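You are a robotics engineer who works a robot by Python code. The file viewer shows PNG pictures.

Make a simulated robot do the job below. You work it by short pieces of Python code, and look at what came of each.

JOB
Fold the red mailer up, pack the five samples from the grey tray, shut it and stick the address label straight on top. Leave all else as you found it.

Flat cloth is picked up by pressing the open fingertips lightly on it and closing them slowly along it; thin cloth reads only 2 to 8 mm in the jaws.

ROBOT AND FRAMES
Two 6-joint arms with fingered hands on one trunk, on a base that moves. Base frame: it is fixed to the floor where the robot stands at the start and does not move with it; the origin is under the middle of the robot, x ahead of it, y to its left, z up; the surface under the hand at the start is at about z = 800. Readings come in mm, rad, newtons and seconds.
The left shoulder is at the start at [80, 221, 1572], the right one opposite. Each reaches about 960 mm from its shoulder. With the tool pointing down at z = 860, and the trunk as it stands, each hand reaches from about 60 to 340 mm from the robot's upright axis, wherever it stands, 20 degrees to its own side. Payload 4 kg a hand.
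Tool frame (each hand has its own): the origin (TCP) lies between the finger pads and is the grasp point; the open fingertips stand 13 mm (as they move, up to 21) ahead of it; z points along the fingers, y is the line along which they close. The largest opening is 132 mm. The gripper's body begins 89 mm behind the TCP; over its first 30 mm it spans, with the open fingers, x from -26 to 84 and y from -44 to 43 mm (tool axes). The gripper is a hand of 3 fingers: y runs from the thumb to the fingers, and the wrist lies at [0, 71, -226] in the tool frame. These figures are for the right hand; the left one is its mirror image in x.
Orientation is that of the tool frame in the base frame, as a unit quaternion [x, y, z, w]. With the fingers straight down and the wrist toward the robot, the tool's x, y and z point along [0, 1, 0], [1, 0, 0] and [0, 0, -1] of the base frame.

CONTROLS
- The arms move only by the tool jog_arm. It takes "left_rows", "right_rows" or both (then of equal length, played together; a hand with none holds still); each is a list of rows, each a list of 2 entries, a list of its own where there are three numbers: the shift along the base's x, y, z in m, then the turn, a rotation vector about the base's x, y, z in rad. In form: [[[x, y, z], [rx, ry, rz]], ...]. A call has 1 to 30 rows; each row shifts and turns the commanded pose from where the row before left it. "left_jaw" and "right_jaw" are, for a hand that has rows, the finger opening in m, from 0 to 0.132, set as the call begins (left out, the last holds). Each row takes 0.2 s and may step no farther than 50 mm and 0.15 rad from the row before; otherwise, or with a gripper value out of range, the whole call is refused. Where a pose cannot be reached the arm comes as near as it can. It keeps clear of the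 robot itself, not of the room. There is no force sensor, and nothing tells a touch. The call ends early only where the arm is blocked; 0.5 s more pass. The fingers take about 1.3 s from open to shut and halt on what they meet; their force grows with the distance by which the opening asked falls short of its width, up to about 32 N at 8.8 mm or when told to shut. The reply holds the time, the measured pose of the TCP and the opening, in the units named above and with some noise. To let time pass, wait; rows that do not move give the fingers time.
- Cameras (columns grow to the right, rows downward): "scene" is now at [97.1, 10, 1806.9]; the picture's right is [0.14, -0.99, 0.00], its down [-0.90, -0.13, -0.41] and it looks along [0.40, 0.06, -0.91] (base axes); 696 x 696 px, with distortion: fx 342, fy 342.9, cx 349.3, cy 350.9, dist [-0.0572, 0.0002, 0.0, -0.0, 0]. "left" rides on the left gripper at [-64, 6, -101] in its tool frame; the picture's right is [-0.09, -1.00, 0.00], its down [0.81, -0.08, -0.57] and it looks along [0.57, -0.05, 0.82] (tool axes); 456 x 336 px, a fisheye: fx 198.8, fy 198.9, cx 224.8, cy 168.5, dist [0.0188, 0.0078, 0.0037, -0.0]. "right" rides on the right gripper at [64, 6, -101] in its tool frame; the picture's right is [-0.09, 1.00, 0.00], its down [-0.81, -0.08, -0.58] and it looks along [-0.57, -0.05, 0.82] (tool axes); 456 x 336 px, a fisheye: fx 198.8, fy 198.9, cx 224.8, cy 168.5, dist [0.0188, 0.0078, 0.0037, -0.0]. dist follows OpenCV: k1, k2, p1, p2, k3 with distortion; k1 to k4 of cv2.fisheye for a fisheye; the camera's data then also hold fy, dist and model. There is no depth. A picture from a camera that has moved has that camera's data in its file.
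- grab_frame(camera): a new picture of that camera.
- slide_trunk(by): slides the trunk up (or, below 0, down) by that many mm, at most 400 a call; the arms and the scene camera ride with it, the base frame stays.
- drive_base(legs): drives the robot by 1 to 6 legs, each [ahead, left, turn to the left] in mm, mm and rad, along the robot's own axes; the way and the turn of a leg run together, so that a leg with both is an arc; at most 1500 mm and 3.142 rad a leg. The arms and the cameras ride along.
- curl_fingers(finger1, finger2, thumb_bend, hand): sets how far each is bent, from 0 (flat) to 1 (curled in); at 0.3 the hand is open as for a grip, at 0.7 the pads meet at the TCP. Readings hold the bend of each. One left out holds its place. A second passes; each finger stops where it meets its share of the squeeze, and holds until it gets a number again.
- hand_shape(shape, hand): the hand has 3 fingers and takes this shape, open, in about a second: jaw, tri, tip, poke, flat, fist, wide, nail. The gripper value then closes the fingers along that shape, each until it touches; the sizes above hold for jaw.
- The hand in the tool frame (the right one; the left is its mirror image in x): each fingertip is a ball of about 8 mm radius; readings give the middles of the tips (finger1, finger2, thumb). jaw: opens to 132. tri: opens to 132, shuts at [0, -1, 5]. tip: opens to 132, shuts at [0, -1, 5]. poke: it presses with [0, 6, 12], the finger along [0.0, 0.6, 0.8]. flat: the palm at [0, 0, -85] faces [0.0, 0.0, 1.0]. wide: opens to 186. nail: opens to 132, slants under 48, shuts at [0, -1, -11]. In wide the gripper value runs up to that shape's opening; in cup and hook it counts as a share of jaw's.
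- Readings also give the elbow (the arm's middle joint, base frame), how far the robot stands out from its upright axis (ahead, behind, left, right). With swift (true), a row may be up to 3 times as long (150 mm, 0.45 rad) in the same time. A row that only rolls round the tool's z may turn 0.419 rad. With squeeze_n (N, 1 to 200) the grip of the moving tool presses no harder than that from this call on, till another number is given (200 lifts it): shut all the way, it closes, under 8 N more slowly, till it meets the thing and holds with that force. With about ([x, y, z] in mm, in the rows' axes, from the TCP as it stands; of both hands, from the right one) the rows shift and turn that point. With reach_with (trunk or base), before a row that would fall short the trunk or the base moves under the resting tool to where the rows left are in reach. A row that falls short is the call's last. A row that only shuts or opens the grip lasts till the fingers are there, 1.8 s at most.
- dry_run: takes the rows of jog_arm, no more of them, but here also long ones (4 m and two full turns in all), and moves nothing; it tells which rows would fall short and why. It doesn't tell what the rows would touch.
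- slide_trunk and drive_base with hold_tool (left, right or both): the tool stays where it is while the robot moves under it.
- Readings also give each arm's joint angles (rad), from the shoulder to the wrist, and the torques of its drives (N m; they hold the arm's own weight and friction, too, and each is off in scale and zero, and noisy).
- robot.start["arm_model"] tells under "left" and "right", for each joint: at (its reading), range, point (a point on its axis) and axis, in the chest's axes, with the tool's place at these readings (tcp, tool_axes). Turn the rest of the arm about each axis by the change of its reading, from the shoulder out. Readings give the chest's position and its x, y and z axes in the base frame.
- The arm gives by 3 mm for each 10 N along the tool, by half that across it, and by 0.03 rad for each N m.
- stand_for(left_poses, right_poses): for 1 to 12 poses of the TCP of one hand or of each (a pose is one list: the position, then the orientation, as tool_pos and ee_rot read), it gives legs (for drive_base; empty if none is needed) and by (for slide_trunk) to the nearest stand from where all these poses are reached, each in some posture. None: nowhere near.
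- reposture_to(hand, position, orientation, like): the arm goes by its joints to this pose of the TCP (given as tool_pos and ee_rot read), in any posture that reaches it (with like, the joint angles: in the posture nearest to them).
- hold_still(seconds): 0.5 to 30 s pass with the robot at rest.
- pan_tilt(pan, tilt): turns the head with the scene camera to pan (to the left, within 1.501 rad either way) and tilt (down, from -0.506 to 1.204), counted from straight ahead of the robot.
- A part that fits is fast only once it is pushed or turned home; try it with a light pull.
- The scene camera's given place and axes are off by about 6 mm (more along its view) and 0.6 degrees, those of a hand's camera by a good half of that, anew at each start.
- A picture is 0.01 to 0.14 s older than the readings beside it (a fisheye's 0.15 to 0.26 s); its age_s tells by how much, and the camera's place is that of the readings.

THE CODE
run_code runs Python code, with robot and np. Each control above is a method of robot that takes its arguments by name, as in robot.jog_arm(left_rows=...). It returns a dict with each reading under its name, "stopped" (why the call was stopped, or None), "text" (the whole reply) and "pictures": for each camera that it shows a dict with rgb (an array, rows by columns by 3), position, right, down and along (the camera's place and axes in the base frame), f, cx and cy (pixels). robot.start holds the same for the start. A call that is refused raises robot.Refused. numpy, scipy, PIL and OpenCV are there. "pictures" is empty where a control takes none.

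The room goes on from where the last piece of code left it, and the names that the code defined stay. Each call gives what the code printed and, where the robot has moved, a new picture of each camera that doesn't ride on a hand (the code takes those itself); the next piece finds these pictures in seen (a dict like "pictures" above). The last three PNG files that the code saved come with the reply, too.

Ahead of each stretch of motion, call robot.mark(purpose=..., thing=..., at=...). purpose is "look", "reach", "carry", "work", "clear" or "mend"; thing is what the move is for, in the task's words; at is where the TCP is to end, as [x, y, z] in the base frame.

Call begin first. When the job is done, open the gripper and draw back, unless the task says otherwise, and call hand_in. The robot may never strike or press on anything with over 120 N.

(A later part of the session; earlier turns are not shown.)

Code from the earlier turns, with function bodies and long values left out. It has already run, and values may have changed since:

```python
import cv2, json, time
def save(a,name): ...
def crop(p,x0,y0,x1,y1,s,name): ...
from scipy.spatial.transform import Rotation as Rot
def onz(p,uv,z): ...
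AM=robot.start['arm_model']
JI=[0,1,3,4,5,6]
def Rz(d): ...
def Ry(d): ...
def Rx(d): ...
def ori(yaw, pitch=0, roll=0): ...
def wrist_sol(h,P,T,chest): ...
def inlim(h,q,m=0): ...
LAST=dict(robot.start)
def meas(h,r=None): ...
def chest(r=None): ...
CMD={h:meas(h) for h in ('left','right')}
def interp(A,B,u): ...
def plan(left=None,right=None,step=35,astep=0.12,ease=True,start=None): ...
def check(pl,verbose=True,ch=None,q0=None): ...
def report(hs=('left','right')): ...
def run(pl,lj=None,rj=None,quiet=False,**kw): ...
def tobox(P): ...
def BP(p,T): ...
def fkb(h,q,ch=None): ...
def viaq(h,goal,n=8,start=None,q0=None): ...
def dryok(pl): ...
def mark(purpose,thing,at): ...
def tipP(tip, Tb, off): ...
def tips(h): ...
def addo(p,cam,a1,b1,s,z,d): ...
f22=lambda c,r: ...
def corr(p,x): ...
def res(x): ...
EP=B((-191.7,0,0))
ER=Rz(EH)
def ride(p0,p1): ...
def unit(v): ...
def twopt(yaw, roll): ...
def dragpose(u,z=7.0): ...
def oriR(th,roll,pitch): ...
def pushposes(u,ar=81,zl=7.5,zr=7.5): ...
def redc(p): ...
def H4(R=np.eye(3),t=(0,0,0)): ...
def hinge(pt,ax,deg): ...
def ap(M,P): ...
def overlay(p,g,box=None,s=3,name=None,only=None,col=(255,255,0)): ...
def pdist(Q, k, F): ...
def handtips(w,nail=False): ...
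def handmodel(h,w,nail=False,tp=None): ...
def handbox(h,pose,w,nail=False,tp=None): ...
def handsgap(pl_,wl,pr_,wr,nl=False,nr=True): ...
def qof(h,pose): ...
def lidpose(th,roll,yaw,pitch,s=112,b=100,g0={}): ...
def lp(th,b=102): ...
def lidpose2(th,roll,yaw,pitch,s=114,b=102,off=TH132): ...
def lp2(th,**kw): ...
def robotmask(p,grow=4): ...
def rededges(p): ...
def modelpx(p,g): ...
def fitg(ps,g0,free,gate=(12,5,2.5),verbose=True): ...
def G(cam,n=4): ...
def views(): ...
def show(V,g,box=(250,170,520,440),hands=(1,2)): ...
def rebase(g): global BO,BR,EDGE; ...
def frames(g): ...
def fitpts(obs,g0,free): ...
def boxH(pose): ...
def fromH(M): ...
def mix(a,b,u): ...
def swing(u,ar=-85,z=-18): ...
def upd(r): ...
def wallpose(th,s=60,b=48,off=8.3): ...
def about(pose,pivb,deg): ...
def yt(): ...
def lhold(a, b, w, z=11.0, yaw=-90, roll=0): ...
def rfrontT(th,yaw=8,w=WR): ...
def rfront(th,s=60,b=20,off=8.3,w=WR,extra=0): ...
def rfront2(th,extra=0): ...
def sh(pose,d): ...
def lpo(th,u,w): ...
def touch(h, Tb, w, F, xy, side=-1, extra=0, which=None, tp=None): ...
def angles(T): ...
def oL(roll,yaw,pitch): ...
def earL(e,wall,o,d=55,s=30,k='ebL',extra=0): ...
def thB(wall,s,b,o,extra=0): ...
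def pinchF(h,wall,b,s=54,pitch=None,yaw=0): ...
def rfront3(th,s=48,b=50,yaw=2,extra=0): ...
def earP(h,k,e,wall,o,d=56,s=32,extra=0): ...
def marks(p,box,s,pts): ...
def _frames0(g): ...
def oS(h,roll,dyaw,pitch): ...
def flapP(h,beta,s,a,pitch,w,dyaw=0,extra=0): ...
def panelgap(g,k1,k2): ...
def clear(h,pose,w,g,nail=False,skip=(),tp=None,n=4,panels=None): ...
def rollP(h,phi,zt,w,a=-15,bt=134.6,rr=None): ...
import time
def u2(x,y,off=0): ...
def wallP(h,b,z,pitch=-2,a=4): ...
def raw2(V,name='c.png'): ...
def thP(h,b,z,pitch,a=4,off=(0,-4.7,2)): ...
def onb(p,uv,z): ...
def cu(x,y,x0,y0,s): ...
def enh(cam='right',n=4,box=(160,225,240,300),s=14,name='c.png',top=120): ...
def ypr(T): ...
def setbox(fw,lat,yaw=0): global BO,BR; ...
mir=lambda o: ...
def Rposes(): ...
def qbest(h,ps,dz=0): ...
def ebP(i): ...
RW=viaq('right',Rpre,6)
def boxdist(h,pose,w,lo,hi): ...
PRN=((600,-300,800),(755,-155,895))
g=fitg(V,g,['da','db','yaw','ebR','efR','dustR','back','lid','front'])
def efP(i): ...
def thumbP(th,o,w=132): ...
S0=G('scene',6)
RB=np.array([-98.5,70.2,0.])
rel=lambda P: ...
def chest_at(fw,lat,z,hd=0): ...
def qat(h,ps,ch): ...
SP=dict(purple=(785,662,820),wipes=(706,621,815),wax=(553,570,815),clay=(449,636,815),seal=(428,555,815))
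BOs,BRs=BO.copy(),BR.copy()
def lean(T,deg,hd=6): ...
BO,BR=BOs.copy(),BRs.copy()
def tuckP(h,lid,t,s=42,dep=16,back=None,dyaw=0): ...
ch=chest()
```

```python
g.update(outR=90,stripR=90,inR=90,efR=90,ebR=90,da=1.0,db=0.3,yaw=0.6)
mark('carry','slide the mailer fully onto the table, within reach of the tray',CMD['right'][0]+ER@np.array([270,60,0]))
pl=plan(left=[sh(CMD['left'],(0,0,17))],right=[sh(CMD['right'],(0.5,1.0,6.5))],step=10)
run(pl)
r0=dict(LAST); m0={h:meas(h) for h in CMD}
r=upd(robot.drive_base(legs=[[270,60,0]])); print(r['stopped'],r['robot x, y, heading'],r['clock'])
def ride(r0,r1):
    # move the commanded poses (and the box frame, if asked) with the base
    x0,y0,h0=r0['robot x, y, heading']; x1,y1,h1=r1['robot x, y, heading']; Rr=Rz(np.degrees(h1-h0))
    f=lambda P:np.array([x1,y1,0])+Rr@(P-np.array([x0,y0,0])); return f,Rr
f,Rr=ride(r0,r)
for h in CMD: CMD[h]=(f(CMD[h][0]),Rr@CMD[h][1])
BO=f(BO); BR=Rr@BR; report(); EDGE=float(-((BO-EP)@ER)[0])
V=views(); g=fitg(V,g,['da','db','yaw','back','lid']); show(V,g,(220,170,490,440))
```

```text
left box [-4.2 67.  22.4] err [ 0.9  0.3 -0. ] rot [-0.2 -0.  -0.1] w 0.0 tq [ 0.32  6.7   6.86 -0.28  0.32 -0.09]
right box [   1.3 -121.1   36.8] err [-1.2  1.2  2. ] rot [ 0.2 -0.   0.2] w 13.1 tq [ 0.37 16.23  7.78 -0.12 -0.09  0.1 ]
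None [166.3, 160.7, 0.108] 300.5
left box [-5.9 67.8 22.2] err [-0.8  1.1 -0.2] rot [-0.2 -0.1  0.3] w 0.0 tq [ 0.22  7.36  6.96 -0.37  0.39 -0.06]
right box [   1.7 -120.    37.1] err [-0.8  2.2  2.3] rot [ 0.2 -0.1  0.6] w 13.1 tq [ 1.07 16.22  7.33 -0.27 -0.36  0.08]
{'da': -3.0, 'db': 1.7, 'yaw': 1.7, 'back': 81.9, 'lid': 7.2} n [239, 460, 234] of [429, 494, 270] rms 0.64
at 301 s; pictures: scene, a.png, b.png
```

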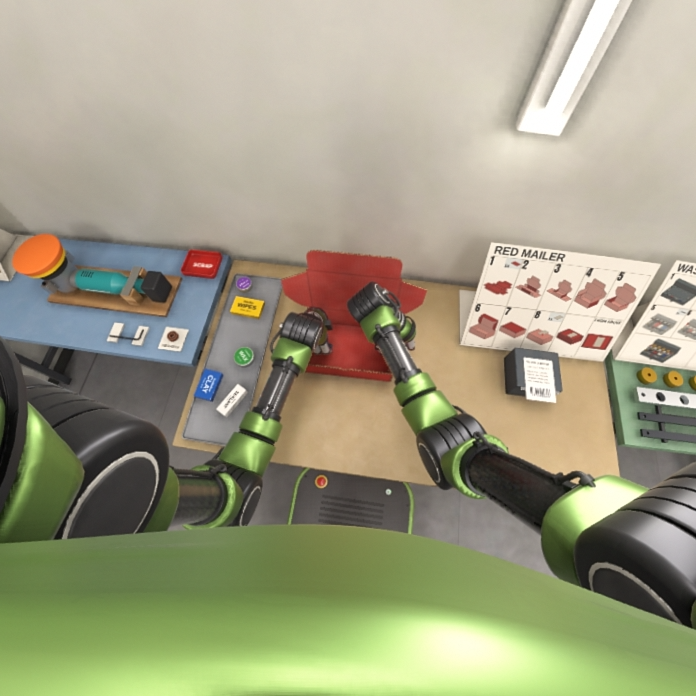

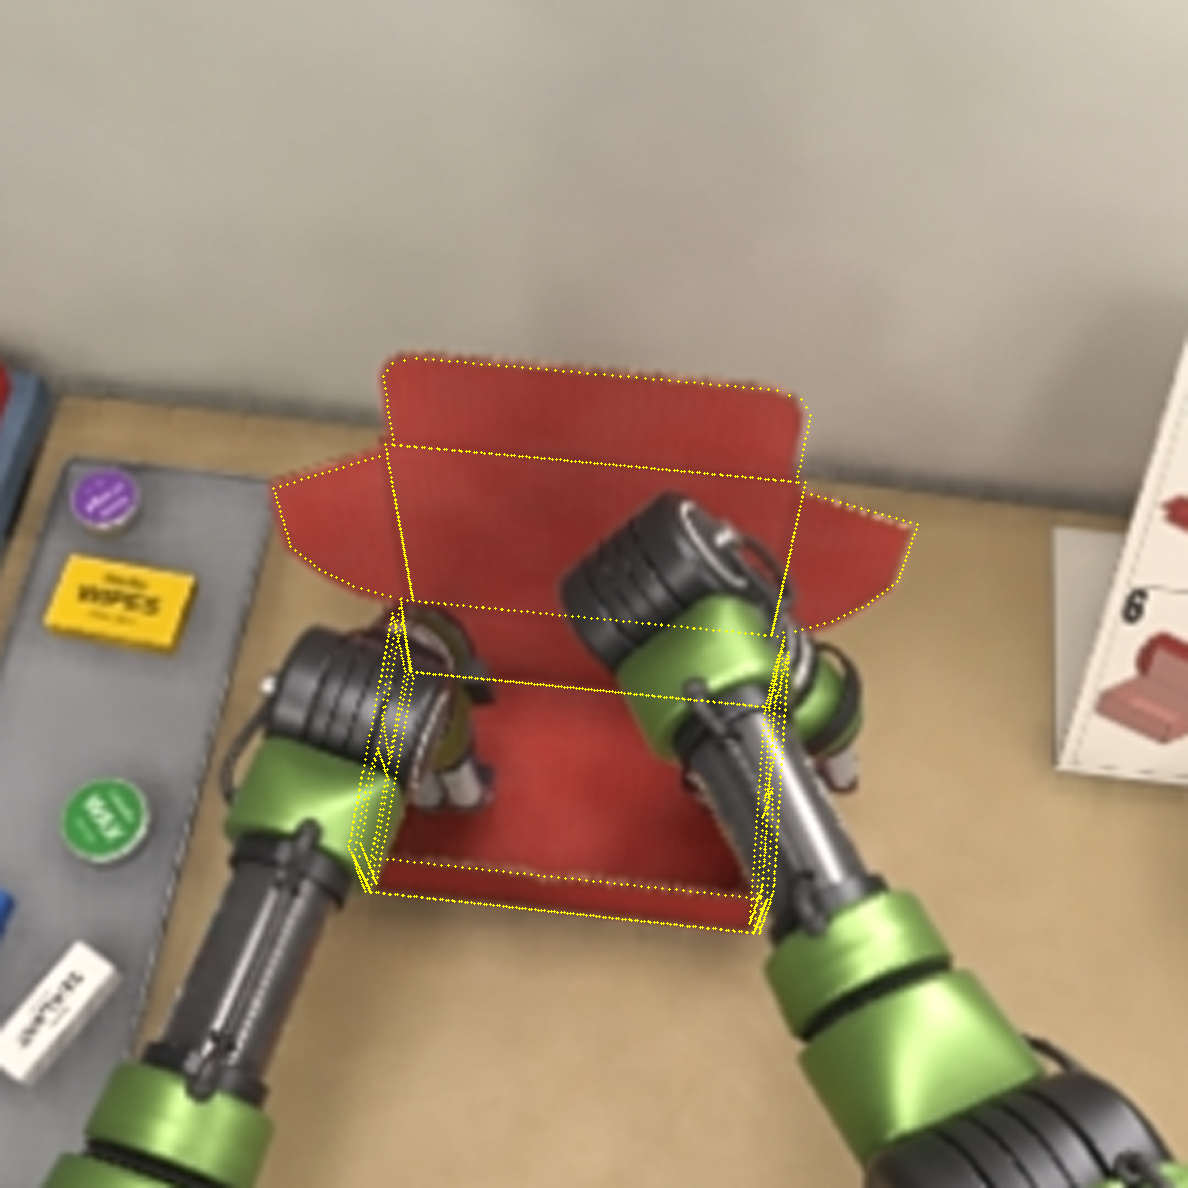

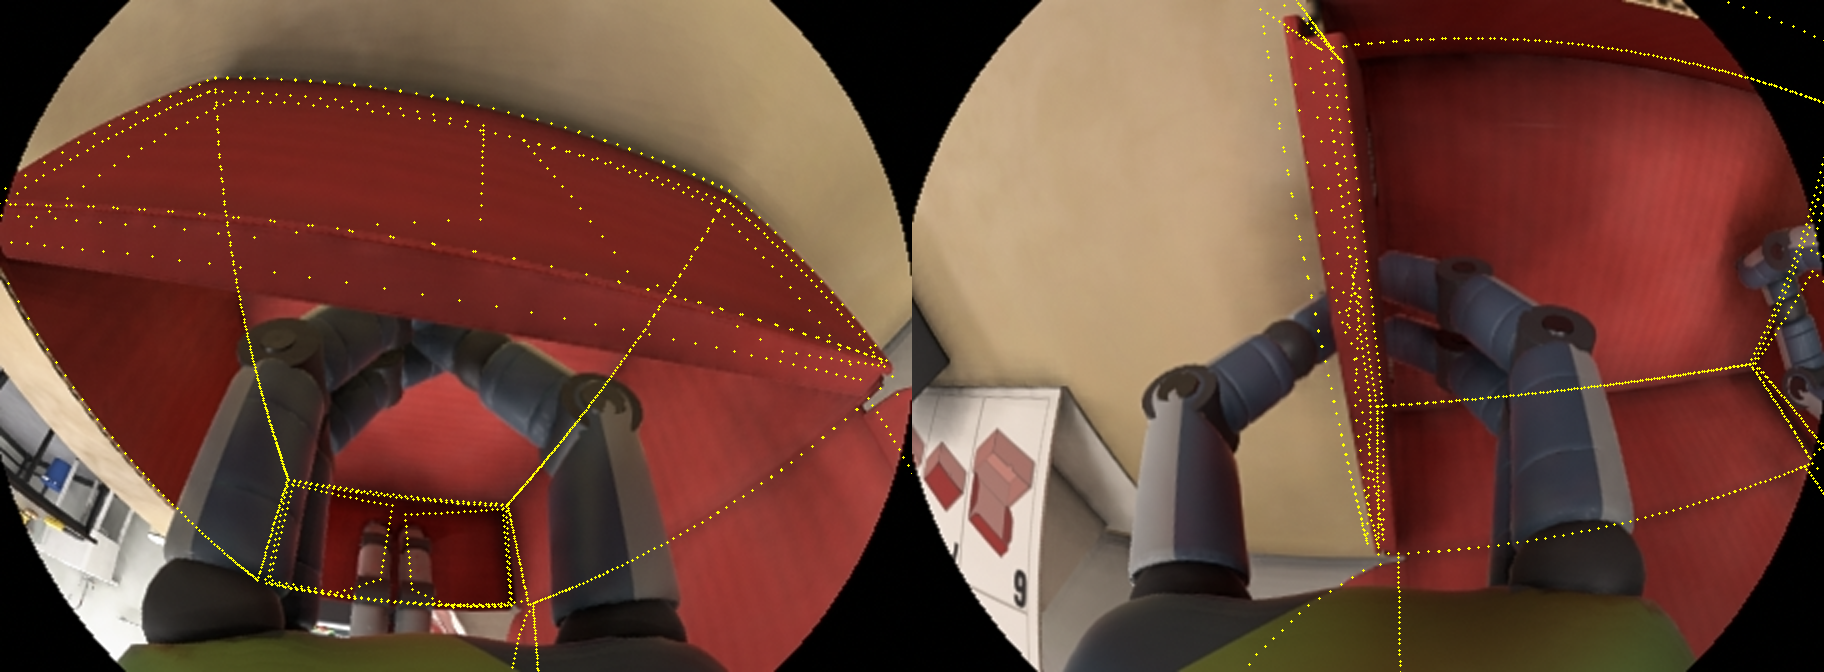

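```python
g.update(da=0,db=1.0,yaw=0.8,back=86,lid=2,front=86.5)
g=fitg(V[:1],g,['da','db','yaw','lid']); rebase(g); EDGE=float(-((BO-EP)@ER)[0])
def tuckP(h,lid,t,s=42,dep=16,back=None,pit=0):
    sb=1 if h=='left' else -1
    F=frames({'back':g['back'] if back is None else back,'lid':lid,'tuck':t})['tuck']
    y=-F[:3,2]; z=np.array([0,-sb,0.]); T=np.array([np.cross(y,z),y,z]).T
    T=T@Rx(-pit)
    return tipP(ap(F,(313.5+s,sb*(109-dep),1.5)),T,(0,0,4.0))
ch=chest()
for t,pit in [(0,25),(20,22),(45,14),(70,5),(90,0),(112,0)]:
    ps=tuckP('right',g['lid'],t,pit=pit); print(t,tobox(ps[0]).round(0),(BR.T@ps[1][:,2]).round(2),qat('right',ps,ch),clear('right',ps,3,{**g,'tuck':t},n=3,skip=('f1tip','f2tip','thtip')),handsgap(CMD['left'],0,ps,3,nr=False))
T0_=tuckP('right',g['lid'],0,pit=25); Tpre=sh(T0_,(-4,-45,0))
Rup=wallP('right',126,100,4,0)
Rm=BP((25,-185,215),interp((0*BO,BR.T@Rup[1]),(0*BO,BR.T@Tpre[1]),0.55)[1])
pl=plan(right=[Rup,Rm,Tpre,T0_],astep=0.14)
for p_ in pl['right']: print(tobox(p_[0]).round(0),clear('right',p_,45,g,n=2),qat('right',p_,ch))
check(pl)
```

```text
{'da': -0.9, 'db': 6.1, 'yaw': 1.1, 'lid': 2.4} n [239] of [429] rms 0.39
0 [ 89. -97. 277.] [ 0.42  0.91 -0.01] [ 0.07  0.27  1.32  1.59 -1.92  0.05] [('tuck/f1mid', 5.5), ('lid/f2mid', 22.7), ('dustR/f2mid', 30.5)] (160, 'wrist', 'thmid')
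20 [ 75. -97. 274.] [0.36 0.93 0.12] [ 0.07  0.27  1.29  1.46 -1.96 -0.35] [('tuck/f2mid', 6.2), ('lid/f2mid', 23.2), ('dustR/f2mid', 31.6)] (156, 'wrist', 'thmid')
45 [ 60. -97. 265.] [0.18 0.97 0.17] [ 0.07  0.31  1.25  1.23 -1.98 -0.85] [('tuck/f1mid', 8.4), ('lid/f2mid', 24.6), ('dustR/f2mid', 32.9)] (155, 'wrist', 'thtip')
70 [ 51. -97. 250.] [0.03 1.   0.08] [ 0.06  0.3   1.33  1.   -1.89 -1.25] [('tuck/f1mid', 10.9), ('lid/f2mid', 26.2), ('dustR/palm', 30.8)] (152, 'wrist', 'f1tip')
90 [ 48. -97. 236.] [-0.  1.  0.] [ 0.06  0.24  1.44  0.88 -1.72 -1.51] [('tuck/f2mid', 12.2), ('dustR/palm', 23.8), ('lid/f2mid', 27.1)] (147, 'wrist', 'f1tip')
112 [ 50. -97. 220.] [-0.  1.  0.] [ 0.06  0.18  1.47  0.9  -1.45 -1.83] [('dustR/thmid', 10.6), ('tuck/f1mid', 12.2), ('lid/thmid', 15.1)] (146, 'palm', 'f1tip')
[   1. -128.   52.] [('inR/f2tip', 11.8), ('ebR/f2tip', 14.9)] [-0.52  0.28  1.31 -0.64 -1.91 -1.17]
[   0. -127.   87.] [('inR/f2tip', 14.3), ('stripR/f2tip', 14.3)] [-0.5   0.26  1.45 -0.62 -1.97 -1.25]
[   1. -130.  111.] [('inR/f2tip', 28.5), ('stripR/f2tip', 28.5)] [-0.46  0.26  1.52 -0.56 -2.04 -1.29] LIM
[   4. -136.  123.] [('tuck/wrist', 23.9), ('inR/f2tip', 38.2)] [-0.39  0.29  1.52 -0.46 -2.11 -1.28] LIM
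[   7. -142.  135.] [('tuck/wrist', 30.0), ('lid/f2prox', 37.4)] [-0.32  0.31  1.52 -0.35 -2.17 -1.25] LIM
[  10. -149.  147.] [('dustR/f2prox', 29.4), ('lid/f2mid', 30.7)] [-0.25  0.34  1.51 -0.24 -2.23 -1.21] LIM
[  12. -155.  159.] [('dustR/f2prox', 22.3), ('lid/f2mid', 26.7)] [-0.18  0.36  1.5  -0.12 -2.29 -1.16] LIM
[  15. -161.  171.] [('dustR/f2mid', 16.6), ('lid/f2mid', 30.2)] [-0.12  0.37  1.48  0.01 -2.34 -1.1 ] LIM
[  18. -168.  183.] [('dustR/f2mid', 16.8), ('lid/f2mid', 39.6)] [-0.06  0.39  1.45  0.15 -2.38 -1.02] LIM
[  20. -174.  195.] [('dustR/f2mid', 19.0), ('lid/f2mid', 49.4)] [ 0.    0.4   1.43  0.29 -2.41 -0.93] LIM
[  23. -181.  207.] [('dustR/f2mid', 22.4), ('lid/f2tip', 55.5)] [ 0.06  0.4   1.41  0.44 -2.44 -0.82] LIM
[  28. -183.  218.] [('dustR/f2tip', 23.8), ('lid/f1tip', 57.0)] [ 0.1   0.41  1.38  0.6  -2.45 -0.7 ] LIM
[  36. -177.  226.] [('dustR/f2tip', 19.6), ('lid/f1tip', 49.6)] [ 0.13  0.41  1.34  0.77 -2.43 -0.57] LIM
[  44. -172.  234.] [('dustR/f2tip', 18.1), ('lid/f1tip', 44.9)] [ 0.14  0.41  1.31  0.92 -2.39 -0.45] LIM
[  52. -166.  242.] [('dustR/f2tip', 19.8), ('tuck/f1tip', 41.4)] [ 0.16  0.4   1.28  1.07 -2.34 -0.33] LIM
[  60. -160.  250.] [('dustR/f2tip', 24.1), ('tuck/f1tip', 38.1)] [ 0.17  0.38  1.27  1.21 -2.29 -0.22] LIM
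[  68. -154.  259.] [('dustR/f2tip', 29.7), ('tuck/f1tip', 36.5)] [ 0.18  0.36  1.27  1.34 -2.21 -0.13] LIM
[  76. -149.  267.] [('dustR/f2tip', 35.9), ('tuck/f1tip', 36.5)] [ 0.18  0.32  1.28  1.46 -2.13 -0.04] LIM
[  84. -143.  275.] [('tuck/thtip', 28.8), ('dustR/f2tip', 42.4)] [ 0.17  0.29  1.3   1.57 -2.04  0.04] LIM
[  88. -114.  277.] [('tuck/f1tip', 19.8), ('lid/f2tip', 31.3)] [ 0.11  0.27  1.32  1.59 -1.96  0.05]
[ 89. -97. 277.] [('tuck/f1tip', 17.9), ('lid/f2tip', 31.4)] [ 0.07  0.27  1.32  1.59 -1.92  0.05]
right 21 rows; q end [ 0.07  0.27  1.32  1.59 -1.92  0.05] min [-0.52  0.26  1.27 -0.64 -2.01 -1.29] max [ 0.19  0.42  1.53  1.59 -1.91  0.05] maxdq 0.16 BAD [(2, 12), (3, 37), (4, 63), (5, 89), (6, 114), (7, 138), (8, 159), (9, 176), (10, 190), (11, 193), (12, 181), (13, 163), (14, 141), (15, 114), (16, 84), (17, 49), (18, 11)]
at 301 s; pictures: none, as the robot has not moved
```

```python
tp=tips('right'); cen=((tp[0]+tp[1])/2+tp[2])/2; print(cen)
g.update(db=cen[1]+121.3+1.0*0,da=0,yaw=0); rebase(g)
g2=fitg(V[1:],g,['da','db','yaw']); show(V,g,(220,170,490,440))
T0_=tuckP('right',g['lid'],0,pit=25); Tpre=sh(T0_,(-12,-42,0))
Rup=wallP('right',126,96,8,0)
RW=viaq('right',Tpre,6,start=Rup)
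for p_ in RW: print(tobox(p_[0]).round(0),clear('right',p_,45,g,n=2),qat('right',p_,ch))
```

```text
[  -0.21 -125.29   34.8 ]
{'da': -2.7, 'db': -0.6, 'yaw': 0.6} n [456, 235] of [494, 270] rms 0.59
Traceback (most recent call last):
  File "code177", line 6, in <module>
    RW=viaq('right',Tpre,6,start=Rup)
  File "code8", line 6, in viaq
    so=[s for s in wrist_sol(h,*goal,chest()) if inlim(h,s)]; qb=min(so,key=lambda s:np.abs(s-qa).sum())
                                                                 ~~~^^^^^^^^^^^^^^^^^^^^^^^^^^^^^^^^^^^^
ValueError: min() iterable argument is empty
at 301 s; pictures: a.png, b.png
```

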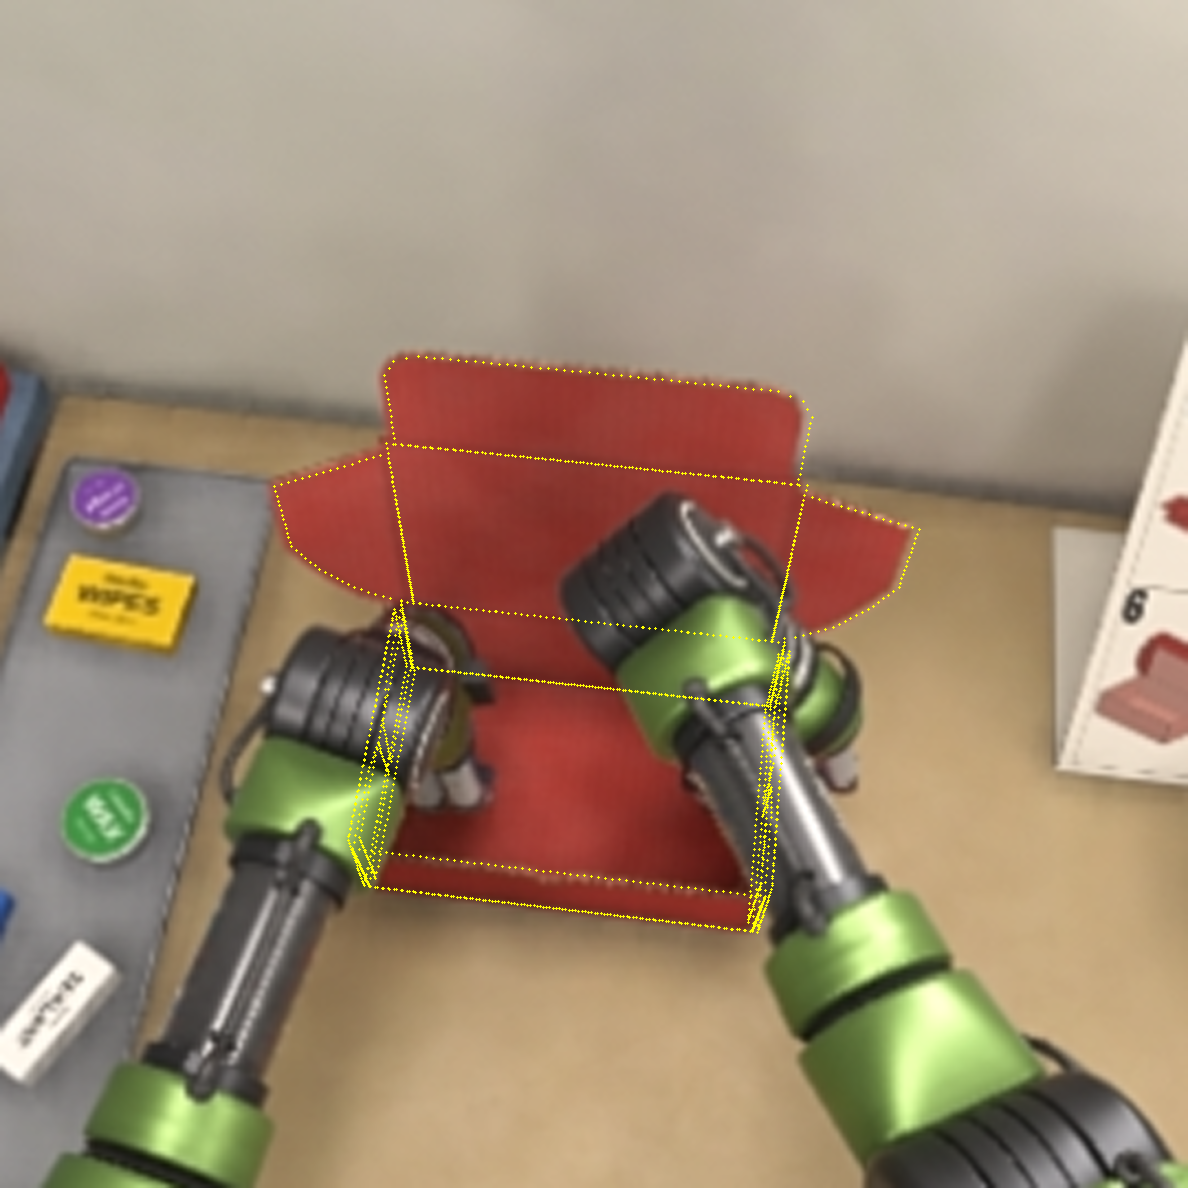

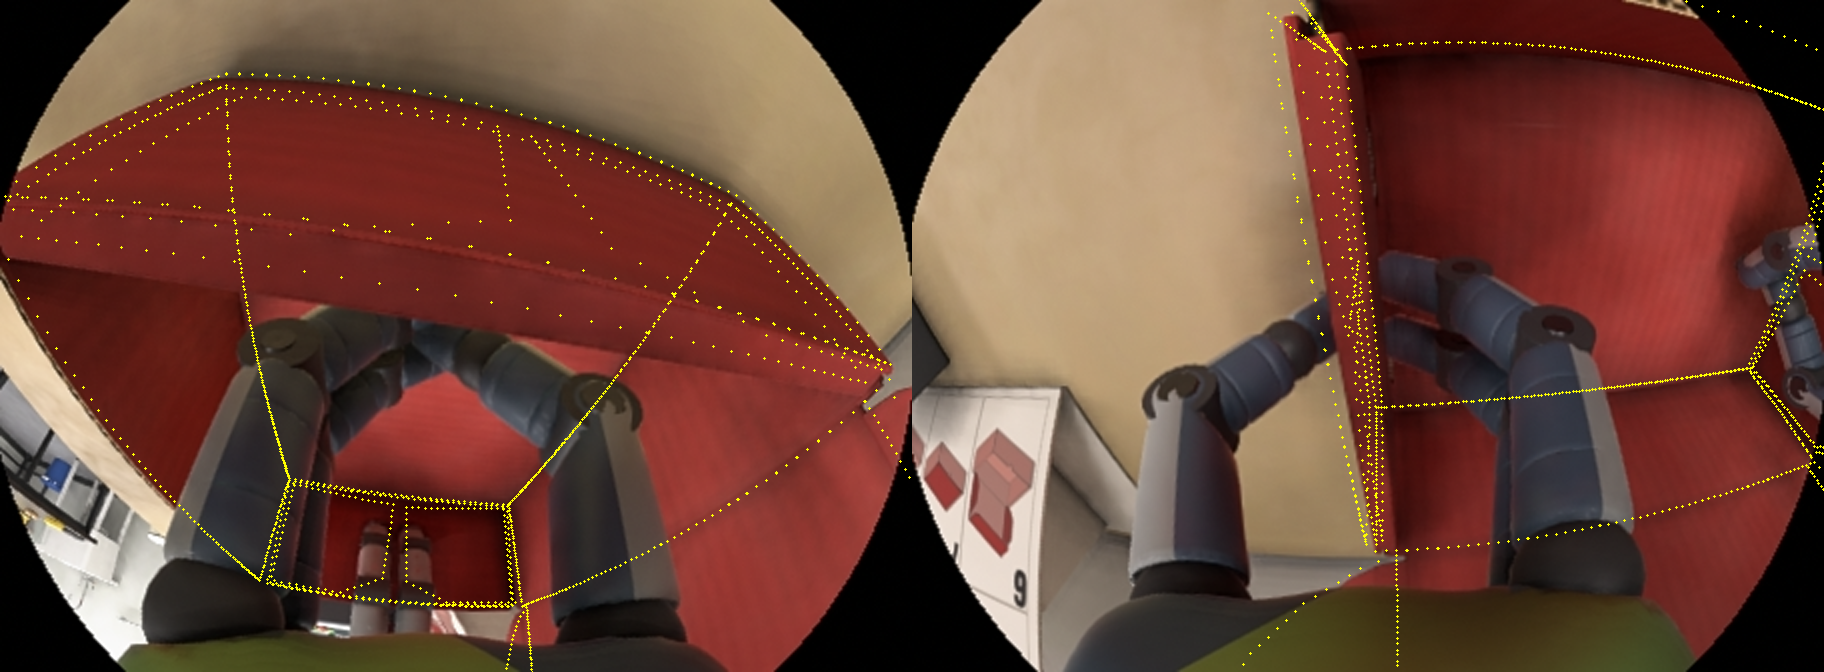

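```python
T0_=tuckP('right',g['lid'],0,pit=27); Tpre=sh(tuckP('right',g['lid'],0,pit=36),(-6,-40,0))
print(qat('right',Tpre,ch),qat('right',T0_,ch))
RW=viaq('right',Tpre,6,start=Rup)
RW=[sh(p_,np.array([-12,-30,12])*np.sin(np.pi*(i+1)/6)) for i,p_ in enumerate(RW)]
pl=plan(right=[Rup]+RW+[T0_],astep=0.14)
for p_ in pl['right']: print(tobox(p_[0]).round(0),clear('right',p_,50,g,n=2),qat('right',p_,ch),handsgap(CMD['left'],0,p_,50,nr=False)[0])
check(pl)
```

```text
[ 0.16  0.14  1.5   1.59 -1.82  0.1 ] [ 0.08  0.25  1.35  1.59 -1.89  0.06]
[   1. -125.   52.] [('inR/f2tip', 17.3), ('ebR/f2tip', 20.4)] [-0.51  0.27  1.32 -0.63 -1.9  -1.18] 55
[   0. -126.   86.] [('inR/f2tip', 17.9), ('stripR/f2tip', 17.9)] [-0.47  0.24  1.49 -0.57 -1.95 -1.27] 85
[  -0. -124.  100.] [('stripR/thtip', 23.2), ('outR/thtip', 23.2)] [-0.43  0.22  1.55 -0.48 -1.98 -1.26] 110
[  -1. -119.   98.] [('stripR/thtip', 15.6), ('outR/thtip', 15.6)] [-0.38  0.21  1.57 -0.35 -1.98 -1.19] 112
[  -2. -114.   97.] [('stripR/thtip', 7.9), ('outR/thtip', 7.9)] [-0.34  0.19  1.59 -0.23 -1.97 -1.12] 113
[  -0. -110.  101.] [('stripR/thtip', 1.5), ('outR/thtip', 1.5)] [-0.29  0.18  1.6  -0.11 -1.97 -1.05] 116
[   2. -106.  107.] [('stripR/thtip', -1.2), ('outR/thtip', -1.2)] [-0.25  0.17  1.6   0.01 -1.98 -0.97] 117
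[   3. -102.  112.] [('stripR/thtip', 2.3), ('inR/thtip', 2.4)] [-0.21  0.16  1.61  0.13 -1.97 -0.9 ] 115
[  7. -99. 122.] [('inR/thtip', 11.2), ('stripR/thtip', 11.2)] [-0.17  0.16  1.61  0.25 -1.98 -0.82] 115
[ 12. -97. 132.] [('inR/thtip', 22.5), ('stripR/thtip', 22.5)] [-0.13  0.16  1.61  0.37 -1.98 -0.74] 116
[ 17. -95. 142.] [('dustR/f2mid', 20.6), ('lid/f2mid', 20.6)] [-0.09  0.15  1.6   0.49 -1.97 -0.66] 120
[ 23. -95. 155.] [('dustR/f2mid', 14.1), ('lid/f2mid', 15.7)] [-0.06  0.15  1.6   0.61 -1.97 -0.58] 127
[ 30. -96. 168.] [('dustR/f2mid', 7.7), ('lid/f2mid', 10.6)] [-0.02  0.15  1.59  0.73 -1.96 -0.49] 134
[ 37. -96. 181.] [('dustR/f2mid', 2.8), ('lid/f2mid', 5.5)] [ 0.01  0.14  1.58  0.84 -1.94 -0.4 ] 130
[ 45. -99. 196.] [('dustR/f2mid', -2.0), ('lid/f2tip', -0.2)] [ 0.03  0.15  1.56  0.96 -1.93 -0.32] 132
[  52. -104.  210.] [('dustR/f2tip', -6.9), ('lid/f2tip', -6.3)] [ 0.06  0.15  1.55  1.08 -1.92 -0.24] 136
[  60. -108.  225.] [('dustR/f2tip', -6.1), ('tuck/f1tip', -4.8)] [ 0.08  0.15  1.54  1.2  -1.89 -0.16] 144
[  67. -115.  241.] [('tuck/f1tip', 6.2), ('dustR/f2tip', 7.9)] [ 0.11  0.15  1.52  1.32 -1.88 -0.08] 155
[  74. -124.  256.] [('tuck/f1tip', 20.2), ('dustR/f2tip', 23.0)] [ 0.13  0.15  1.51  1.44 -1.86 -0.  ] 163
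[  80. -133.  272.] [('tuck/thtip', 26.2), ('dustR/f2tip', 38.0)] [ 0.15  0.14  1.5   1.55 -1.83  0.07] 173
[  86. -114.  277.] [('tuck/f1tip', 21.6), ('lid/f2tip', 32.1)] [ 0.11  0.2   1.42  1.59 -1.86  0.08] 162
[ 89. -97. 277.] [('tuck/f1tip', 19.7), ('lid/f2tip', 32.5)] [ 0.08  0.25  1.35  1.59 -1.89  0.06] 152
right 22 rows; q end [ 0.08  0.25  1.35  1.59 -1.89  0.06] min [-0.51  0.14  1.32 -0.63 -1.98 -1.27] max [ 0.15  0.27  1.61  1.59 -1.83  0.08] maxdq 0.16
at 301 s; pictures: none, as the robot has not moved
```

```python
from scipy.optimize import minimize, least_squares
PAN=['front','back','lid','tuck','dustL','dustR','outL','stripL','inL','outR','stripR','inR','base']
def mind(h,pose,S,F,extra=None,other=None):
    Qw=S[:,:3]@pose[1].T+pose[0]; Q=tobox(Qw)
    d=[pdist(Q,k,F)-S[:,3] for k in PAN]+[Q[:,2]-S[:,3]]
    for lo,hi in (extra or []): d.append(np.linalg.norm(np.maximum(np.maximum(np.array(lo)-Qw,Qw-np.array(hi)),0),axis=1)-S[:,3])
    if other is not None: d.append((np.linalg.norm(Qw[:,None]-other[None,:,:3],axis=-1)-other[None,:,3]).min(1)-S[:,3])
    return np.min(d,axis=1)
def qnear(h,pose,q):
    so=wrist_sol(h,*pose,chest()); so=[s for s in so if inlim(h,s)] or so
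    return min(so,key=lambda s:np.abs(s-q).sum())
def planq(h,goal,w,g,start=None,marg=18,extra=None,other=None,n=14,Sx=None):
    A=start or CMD[h]; qa=qnear(h,A,np.array(LAST[h+'_joint angles'])); qb=qnear(h,goal,qa)
    S,_=handmodel(h,w); F=frames(g); rg=np.array(AM[h]['range'])
    if Sx is not None: S=np.vstack([S,Sx])
    if other is not None:
        oh='left' if h=='right' else 'right'; So,_=handmodel(oh,other[1]); other=np.c_[So[:,:3]@other[0][1].T+other[0][0],So[:,3]]
    us=np.linspace(0,1,n+1)[1:-1]; d0=mind(h,A,S,F,extra,other); d1=mind(h,goal,S,F,extra,other)
    def Q(x):
        c1=np.zeros(7);c2=np.zeros(7); c1[JI]=x[:6]; c2[JI]=x[6:]
        return [qa+(qb-qa)*u+3*u*(1-u)*((1-u)*c1+u*c2) for u in us]
    def res(x):
        qs=Q(x); ps=[fkb(h,q) for q in qs]; r=[x*6]
        for u,q,p in zip(us,qs,ps):
            m=np.minimum(marg,np.minimum(d0+80*u,d1+80*(1-u)))
            r+=[np.maximum(m-mind(h,p,S,F,extra,other),0),300*np.maximum(np.maximum(q-rg[:,1]+0.05,rg[:,0]+0.05-q),0)[JI],[100*max(0.45-q[3],0)]]
        P=np.array([A[0]]+[p[0] for p in ps]+[goal[0]]); r.append(0.06*np.diff(P,axis=0).ravel())
        return np.concatenate(r)
    return res,Q
def solveq(h,goal,w,g,x0=None,**kw):
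    res,Q=planq(h,goal,w,g,**kw); so=least_squares(res,np.zeros(12) if x0 is None else x0,diff_step=None,x_scale=0.2,max_nfev=25)
    return [fkb(h,q) for q in Q(so.x)]+[goal]
t0=time.time()
Rup=wallP('right',128,92,10,0)
x0=np.zeros(12); x0[0]=x0[6]=0.25
RW=solveq('right',Tpre,50,g,x0=x0,start=Rup,extra=[PRN]); print(time.time()-t0)
pl=plan(right=[Rup]+RW+[T0_],astep=0.14)
for p_ in pl['right']: print(tobox(p_[0]).round(0),clear('right',p_,50,g,n=2),qat('right',p_,ch))
check(pl)
```

```text
8.690942764282227
[   1. -126.   52.] [('inR/f2tip', 16.7), ('ebR/f2tip', 19.8)] [-0.51  0.27  1.33 -0.62 -1.9  -1.18]
[   0. -128.   87.] [('inR/f2tip', 16.7), ('stripR/f2tip', 16.7)] [-0.45  0.22  1.51 -0.54 -1.94 -1.28]
[   3. -127.  100.] [('stripR/thtip', 25.0), ('outR/thtip', 25.0)] [-0.4   0.21  1.58 -0.43 -1.95 -1.26]
[   6. -124.  105.] [('stripR/thtip', 21.5), ('outR/thtip', 21.5)] [-0.35  0.2   1.61 -0.31 -1.95 -1.2 ]
[   9. -122.  111.] [('stripR/thtip', 18.7), ('outR/thtip', 18.7)] [-0.29  0.18  1.63 -0.2  -1.95 -1.13]
[  12. -120.  119.] [('stripR/thtip', 18.3), ('outR/thtip', 18.3)] [-0.24  0.17  1.66 -0.07 -1.96 -1.07]
[  14. -118.  129.] [('stripR/thtip', 21.2), ('outR/thtip', 21.2)] [-0.2   0.16  1.68  0.05 -1.96 -1.  ]
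[  15. -116.  139.] [('outR/thtip', 27.6), ('stripR/thtip', 27.6)] [-0.15  0.14  1.69  0.17 -1.96 -0.93]
[  17. -115.  150.] [('dustR/f2mid', 29.8), ('lid/f2mid', 30.4)] [-0.1   0.13  1.71  0.3  -1.96 -0.86]
[  19. -114.  163.] [('dustR/f2mid', 27.6), ('lid/f2mid', 29.2)] [-0.06  0.12  1.71  0.42 -1.96 -0.79]
[  20. -114.  176.] [('dustR/f2mid', 26.2), ('lid/f2mid', 27.6)] [-0.02  0.11  1.72  0.54 -1.95 -0.71]
[  23. -114.  189.] [('dustR/f2mid', 24.6), ('lid/f2tip', 25.4)] [ 0.02  0.1   1.71  0.67 -1.95 -0.64]
[  26. -115.  202.] [('dustR/f2tip', 22.0), ('lid/f2tip', 22.5)] [ 0.05  0.09  1.71  0.79 -1.94 -0.56]
[  29. -118.  215.] [('dustR/f2tip', 18.5), ('lid/f2tip', 19.8)] [ 0.08  0.08  1.7   0.91 -1.94 -0.48]
[  34. -120.  227.] [('dustR/f2tip', 17.4), ('lid/f2tip', 18.0)] [ 0.1   0.08  1.68  1.03 -1.93 -0.39]
[  41. -123.  239.] [('lid/f2tip', 19.2), ('dustR/f2tip', 19.7)] [ 0.13  0.08  1.65  1.14 -1.91 -0.3 ]
[  48. -127.  249.] [('tuck/f1tip', 21.1), ('lid/f2tip', 23.3)] [ 0.14  0.09  1.63  1.25 -1.9  -0.22]
[  57. -130.  259.] [('tuck/f1tip', 23.1), ('lid/f2tip', 28.9)] [ 0.15  0.1   1.59  1.36 -1.87 -0.12]
[  67. -133.  267.] [('tuck/f1tip', 28.1), ('dustR/f2tip', 34.7)] [ 0.16  0.11  1.55  1.46 -1.85 -0.03]
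[  79. -136.  274.] [('tuck/thtip', 28.0), ('dustR/f2tip', 40.6)] [ 0.16  0.14  1.51  1.56 -1.83  0.07]
[  86. -114.  277.] [('tuck/f1tip', 21.6), ('lid/f2tip', 32.1)] [ 0.11  0.2   1.42  1.59 -1.86  0.08]
[ 89. -97. 277.] [('tuck/f1tip', 19.7), ('lid/f2tip', 32.5)] [ 0.08  0.25  1.35  1.59 -1.89  0.06]
right 22 rows; q end [ 0.08  0.25  1.35  1.59 -1.89  0.06] min [-0.51  0.08  1.33 -0.62 -1.96 -1.28] max [ 0.16  0.27  1.72  1.59 -1.83  0.08] maxdq 0.18
at 301 s; pictures: none, as the robot has not moved
```

```python
mark('clear','let go of the right wall',Rup[0])
Ld=sh(CMD['left'],(0,0,-16.5))
pl=plan(left=[Ld,Ld],right=[sh(CMD['right'],(0,0,4)),Rup],step=[8,25])
if check(pl): run(pl,rj=50)
V=views(); raw2(V,'b.png'); enh('left',3,(150,225,290,325),9,'c.png',150); g2=fitg(V,g,['da','db','yaw','lid']); show(V,g2,(220,170,490,440)); raw2(V,'b.png')
```

```text
left 6 rows; q end [-0.18 -0.1   1.62 -0.12 -0.82 -2.72] min [-0.18 -0.1   1.62 -0.12 -0.86 -2.73] max [-0.18 -0.1   1.66 -0.11 -0.82 -2.72] maxdq 0.02  
right 6 rows; q end [-0.43  0.21  1.55 -0.51 -1.95 -1.3 ] min [-0.53  0.21  1.23 -0.65 -1.95 -1.3 ] max [-0.43  0.3   1.55 -0.51 -1.88 -1.13] maxdq 0.13  
left box [-5.1 66.7 12.5] err [-2.   2.   6.6] rot [ 0.2 -0.4  0.4] w 0.0 tq [ 0.65  3.79  1.58 -0.65  0.12 -0.3 ]
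right box [  -1.3 -126.1   98.4] err [-1.3  2.7  2. ] rot [-0.  -0.1  0.7] w 50.4 tq [ 1.6  17.12  8.15 -0.21 -0.04  0.12]
{'da': 1.9, 'db': -0.1, 'yaw': 0.5, 'lid': 2.8} n [194, 405, 439] of [384, 436, 476] rms 0.71
at 303 s; pictures: scene, c.png, a.png, b.png
```

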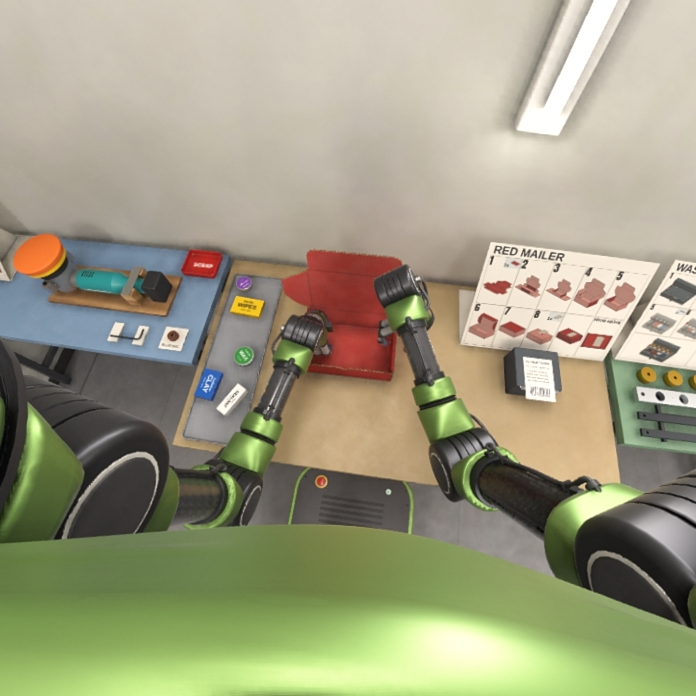

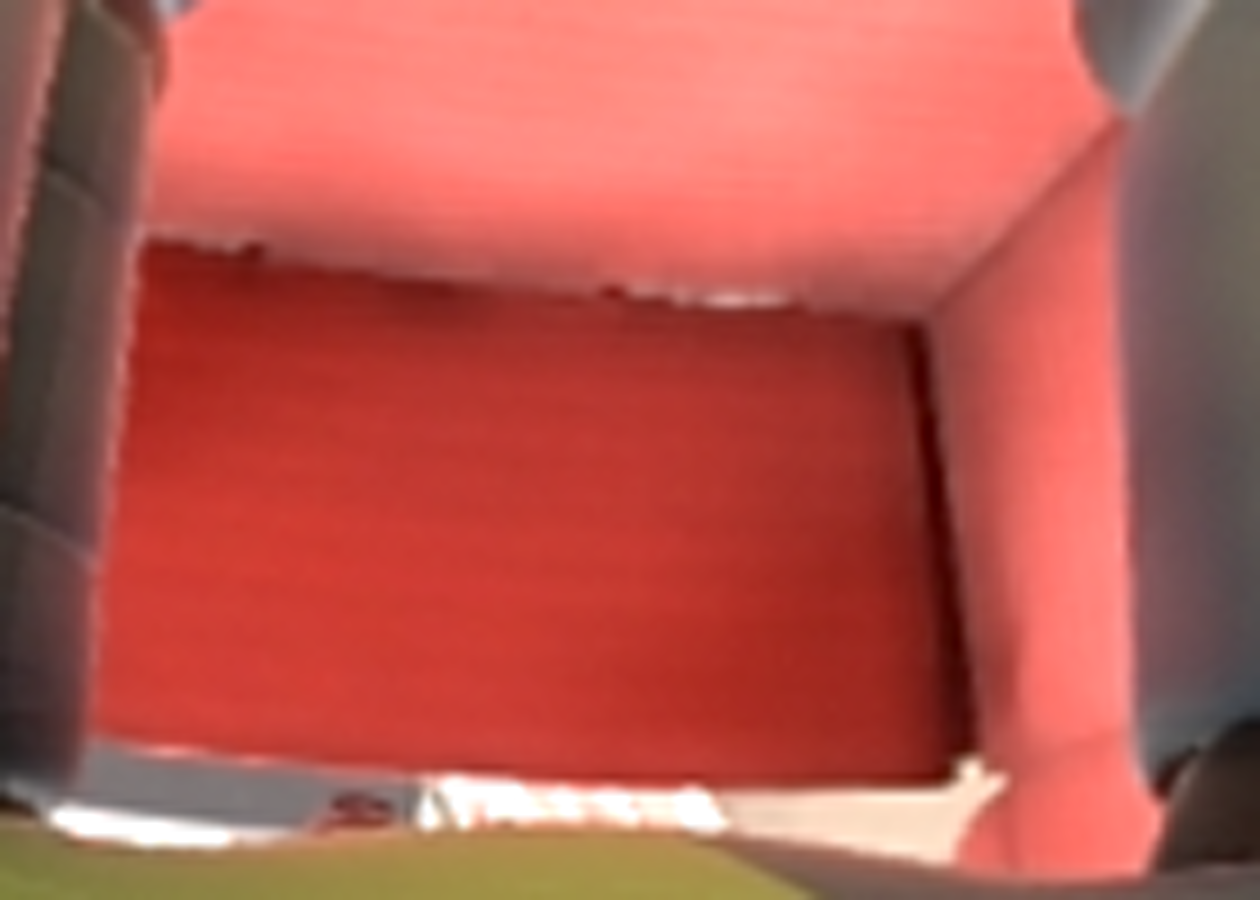

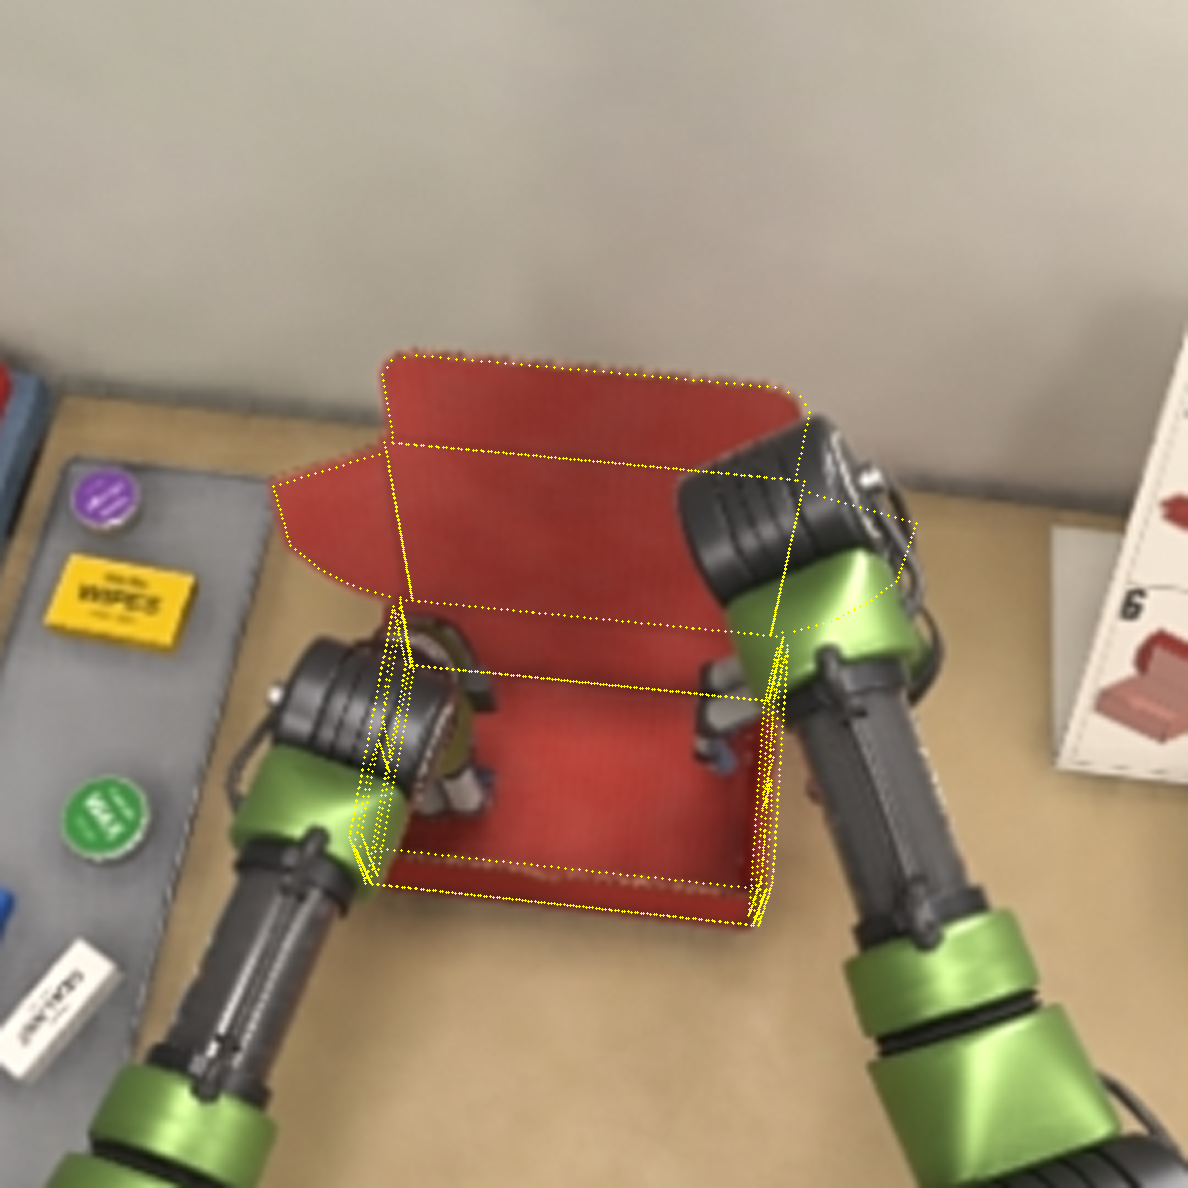

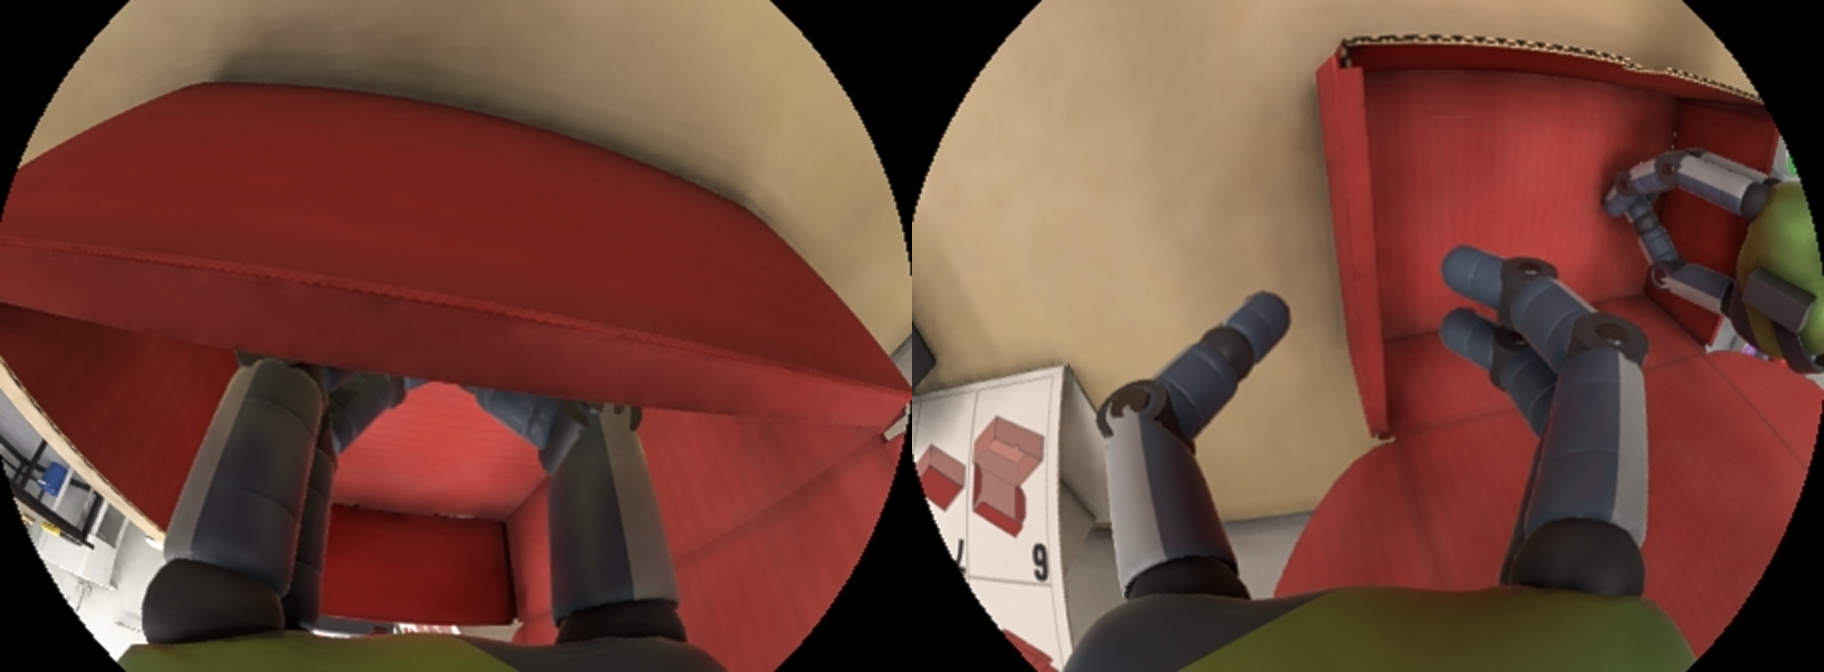

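```python
for z in (78,):
    print([onb(V[2],u2(x,y,912),z).round(1) for x,y in [(1364,72),(1372,250),(1338,72),(1358,250),(1386,432),(1373,436)]])
E_before=np.mean([G('left',3)['rgb'].astype(float) for i in range(3)],0)
e_in=onb(V[2],u2(1376,300,912),78)[1]; print(e_in)
```

```text
[array([ -72.3, -114.6,   78. ]), array([ -13.3, -116.5,   78. ]), array([ -73. , -122.3,   78. ]), array([ -14. , -121.3,   78. ]), array([  80. , -115.7,   78. ]), array([  81.1, -122.2,   78. ])]
-116.33023014768918
at 303 s; pictures: none, as the robot has not moved
```

```python
ov=wallP('right',130.5,93,4,2); dn=wallP('right',130.5,76,2,2)
mark('work','press the top of the right wall down',dn[0])
pl=plan(right=[ov],step=5,astep=0.05,ease=False); pl['right']+=[ov]*(4-len(pl['right']))
pl['right']+=plan(right=[dn],step=6,start={'right':ov},ease=False)['right']
if check(pl): run(pl,rj=0); print(len(LAST['text'].split('\n')),[l for l in LAST['text'].split('\n') if ':' not in l or 'click' in l])
print(tips('right').round(1))
E_press=np.mean([G('left',3)['rgb'].astype(float) for i in range(3)],0); V=views(); raw2(V,'b.png')
def e8(a,box=(160,240,265,270),s=14,top=150): x0,y0,x1,y1=box; return cv2.resize((np.clip(a[y0:y1,x0:x1]/top,0,1)**0.8*255).astype(np.uint8),None,fx=s,fy=s,interpolation=cv2.INTER_CUBIC)
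save(np.vstack([e8(E_before),e8(E_press)]),'c.png')
```

```text
right 7 rows; q end [-0.49  0.26  1.42 -0.63 -1.95 -1.25] min [-0.49  0.23  1.42 -0.63 -1.98 -1.3 ] max [-0.45  0.26  1.52 -0.55 -1.95 -1.25] maxdq 0.03  
right box [   2.4 -126.7   83. ] err [0.4 3.9 2.5] rot [ 0.3 -0.3  0.6] w 12.8 tq [ 1.68 15.62  8.36 -0.56 -0.13  0.06]
26 []
[[  -9.8 -109.5   79.2]
 [  14.4 -108.9   78.5]
 [   2.9 -137.7   79.2]]
at 306 s; pictures: scene, b.png, c.png
```

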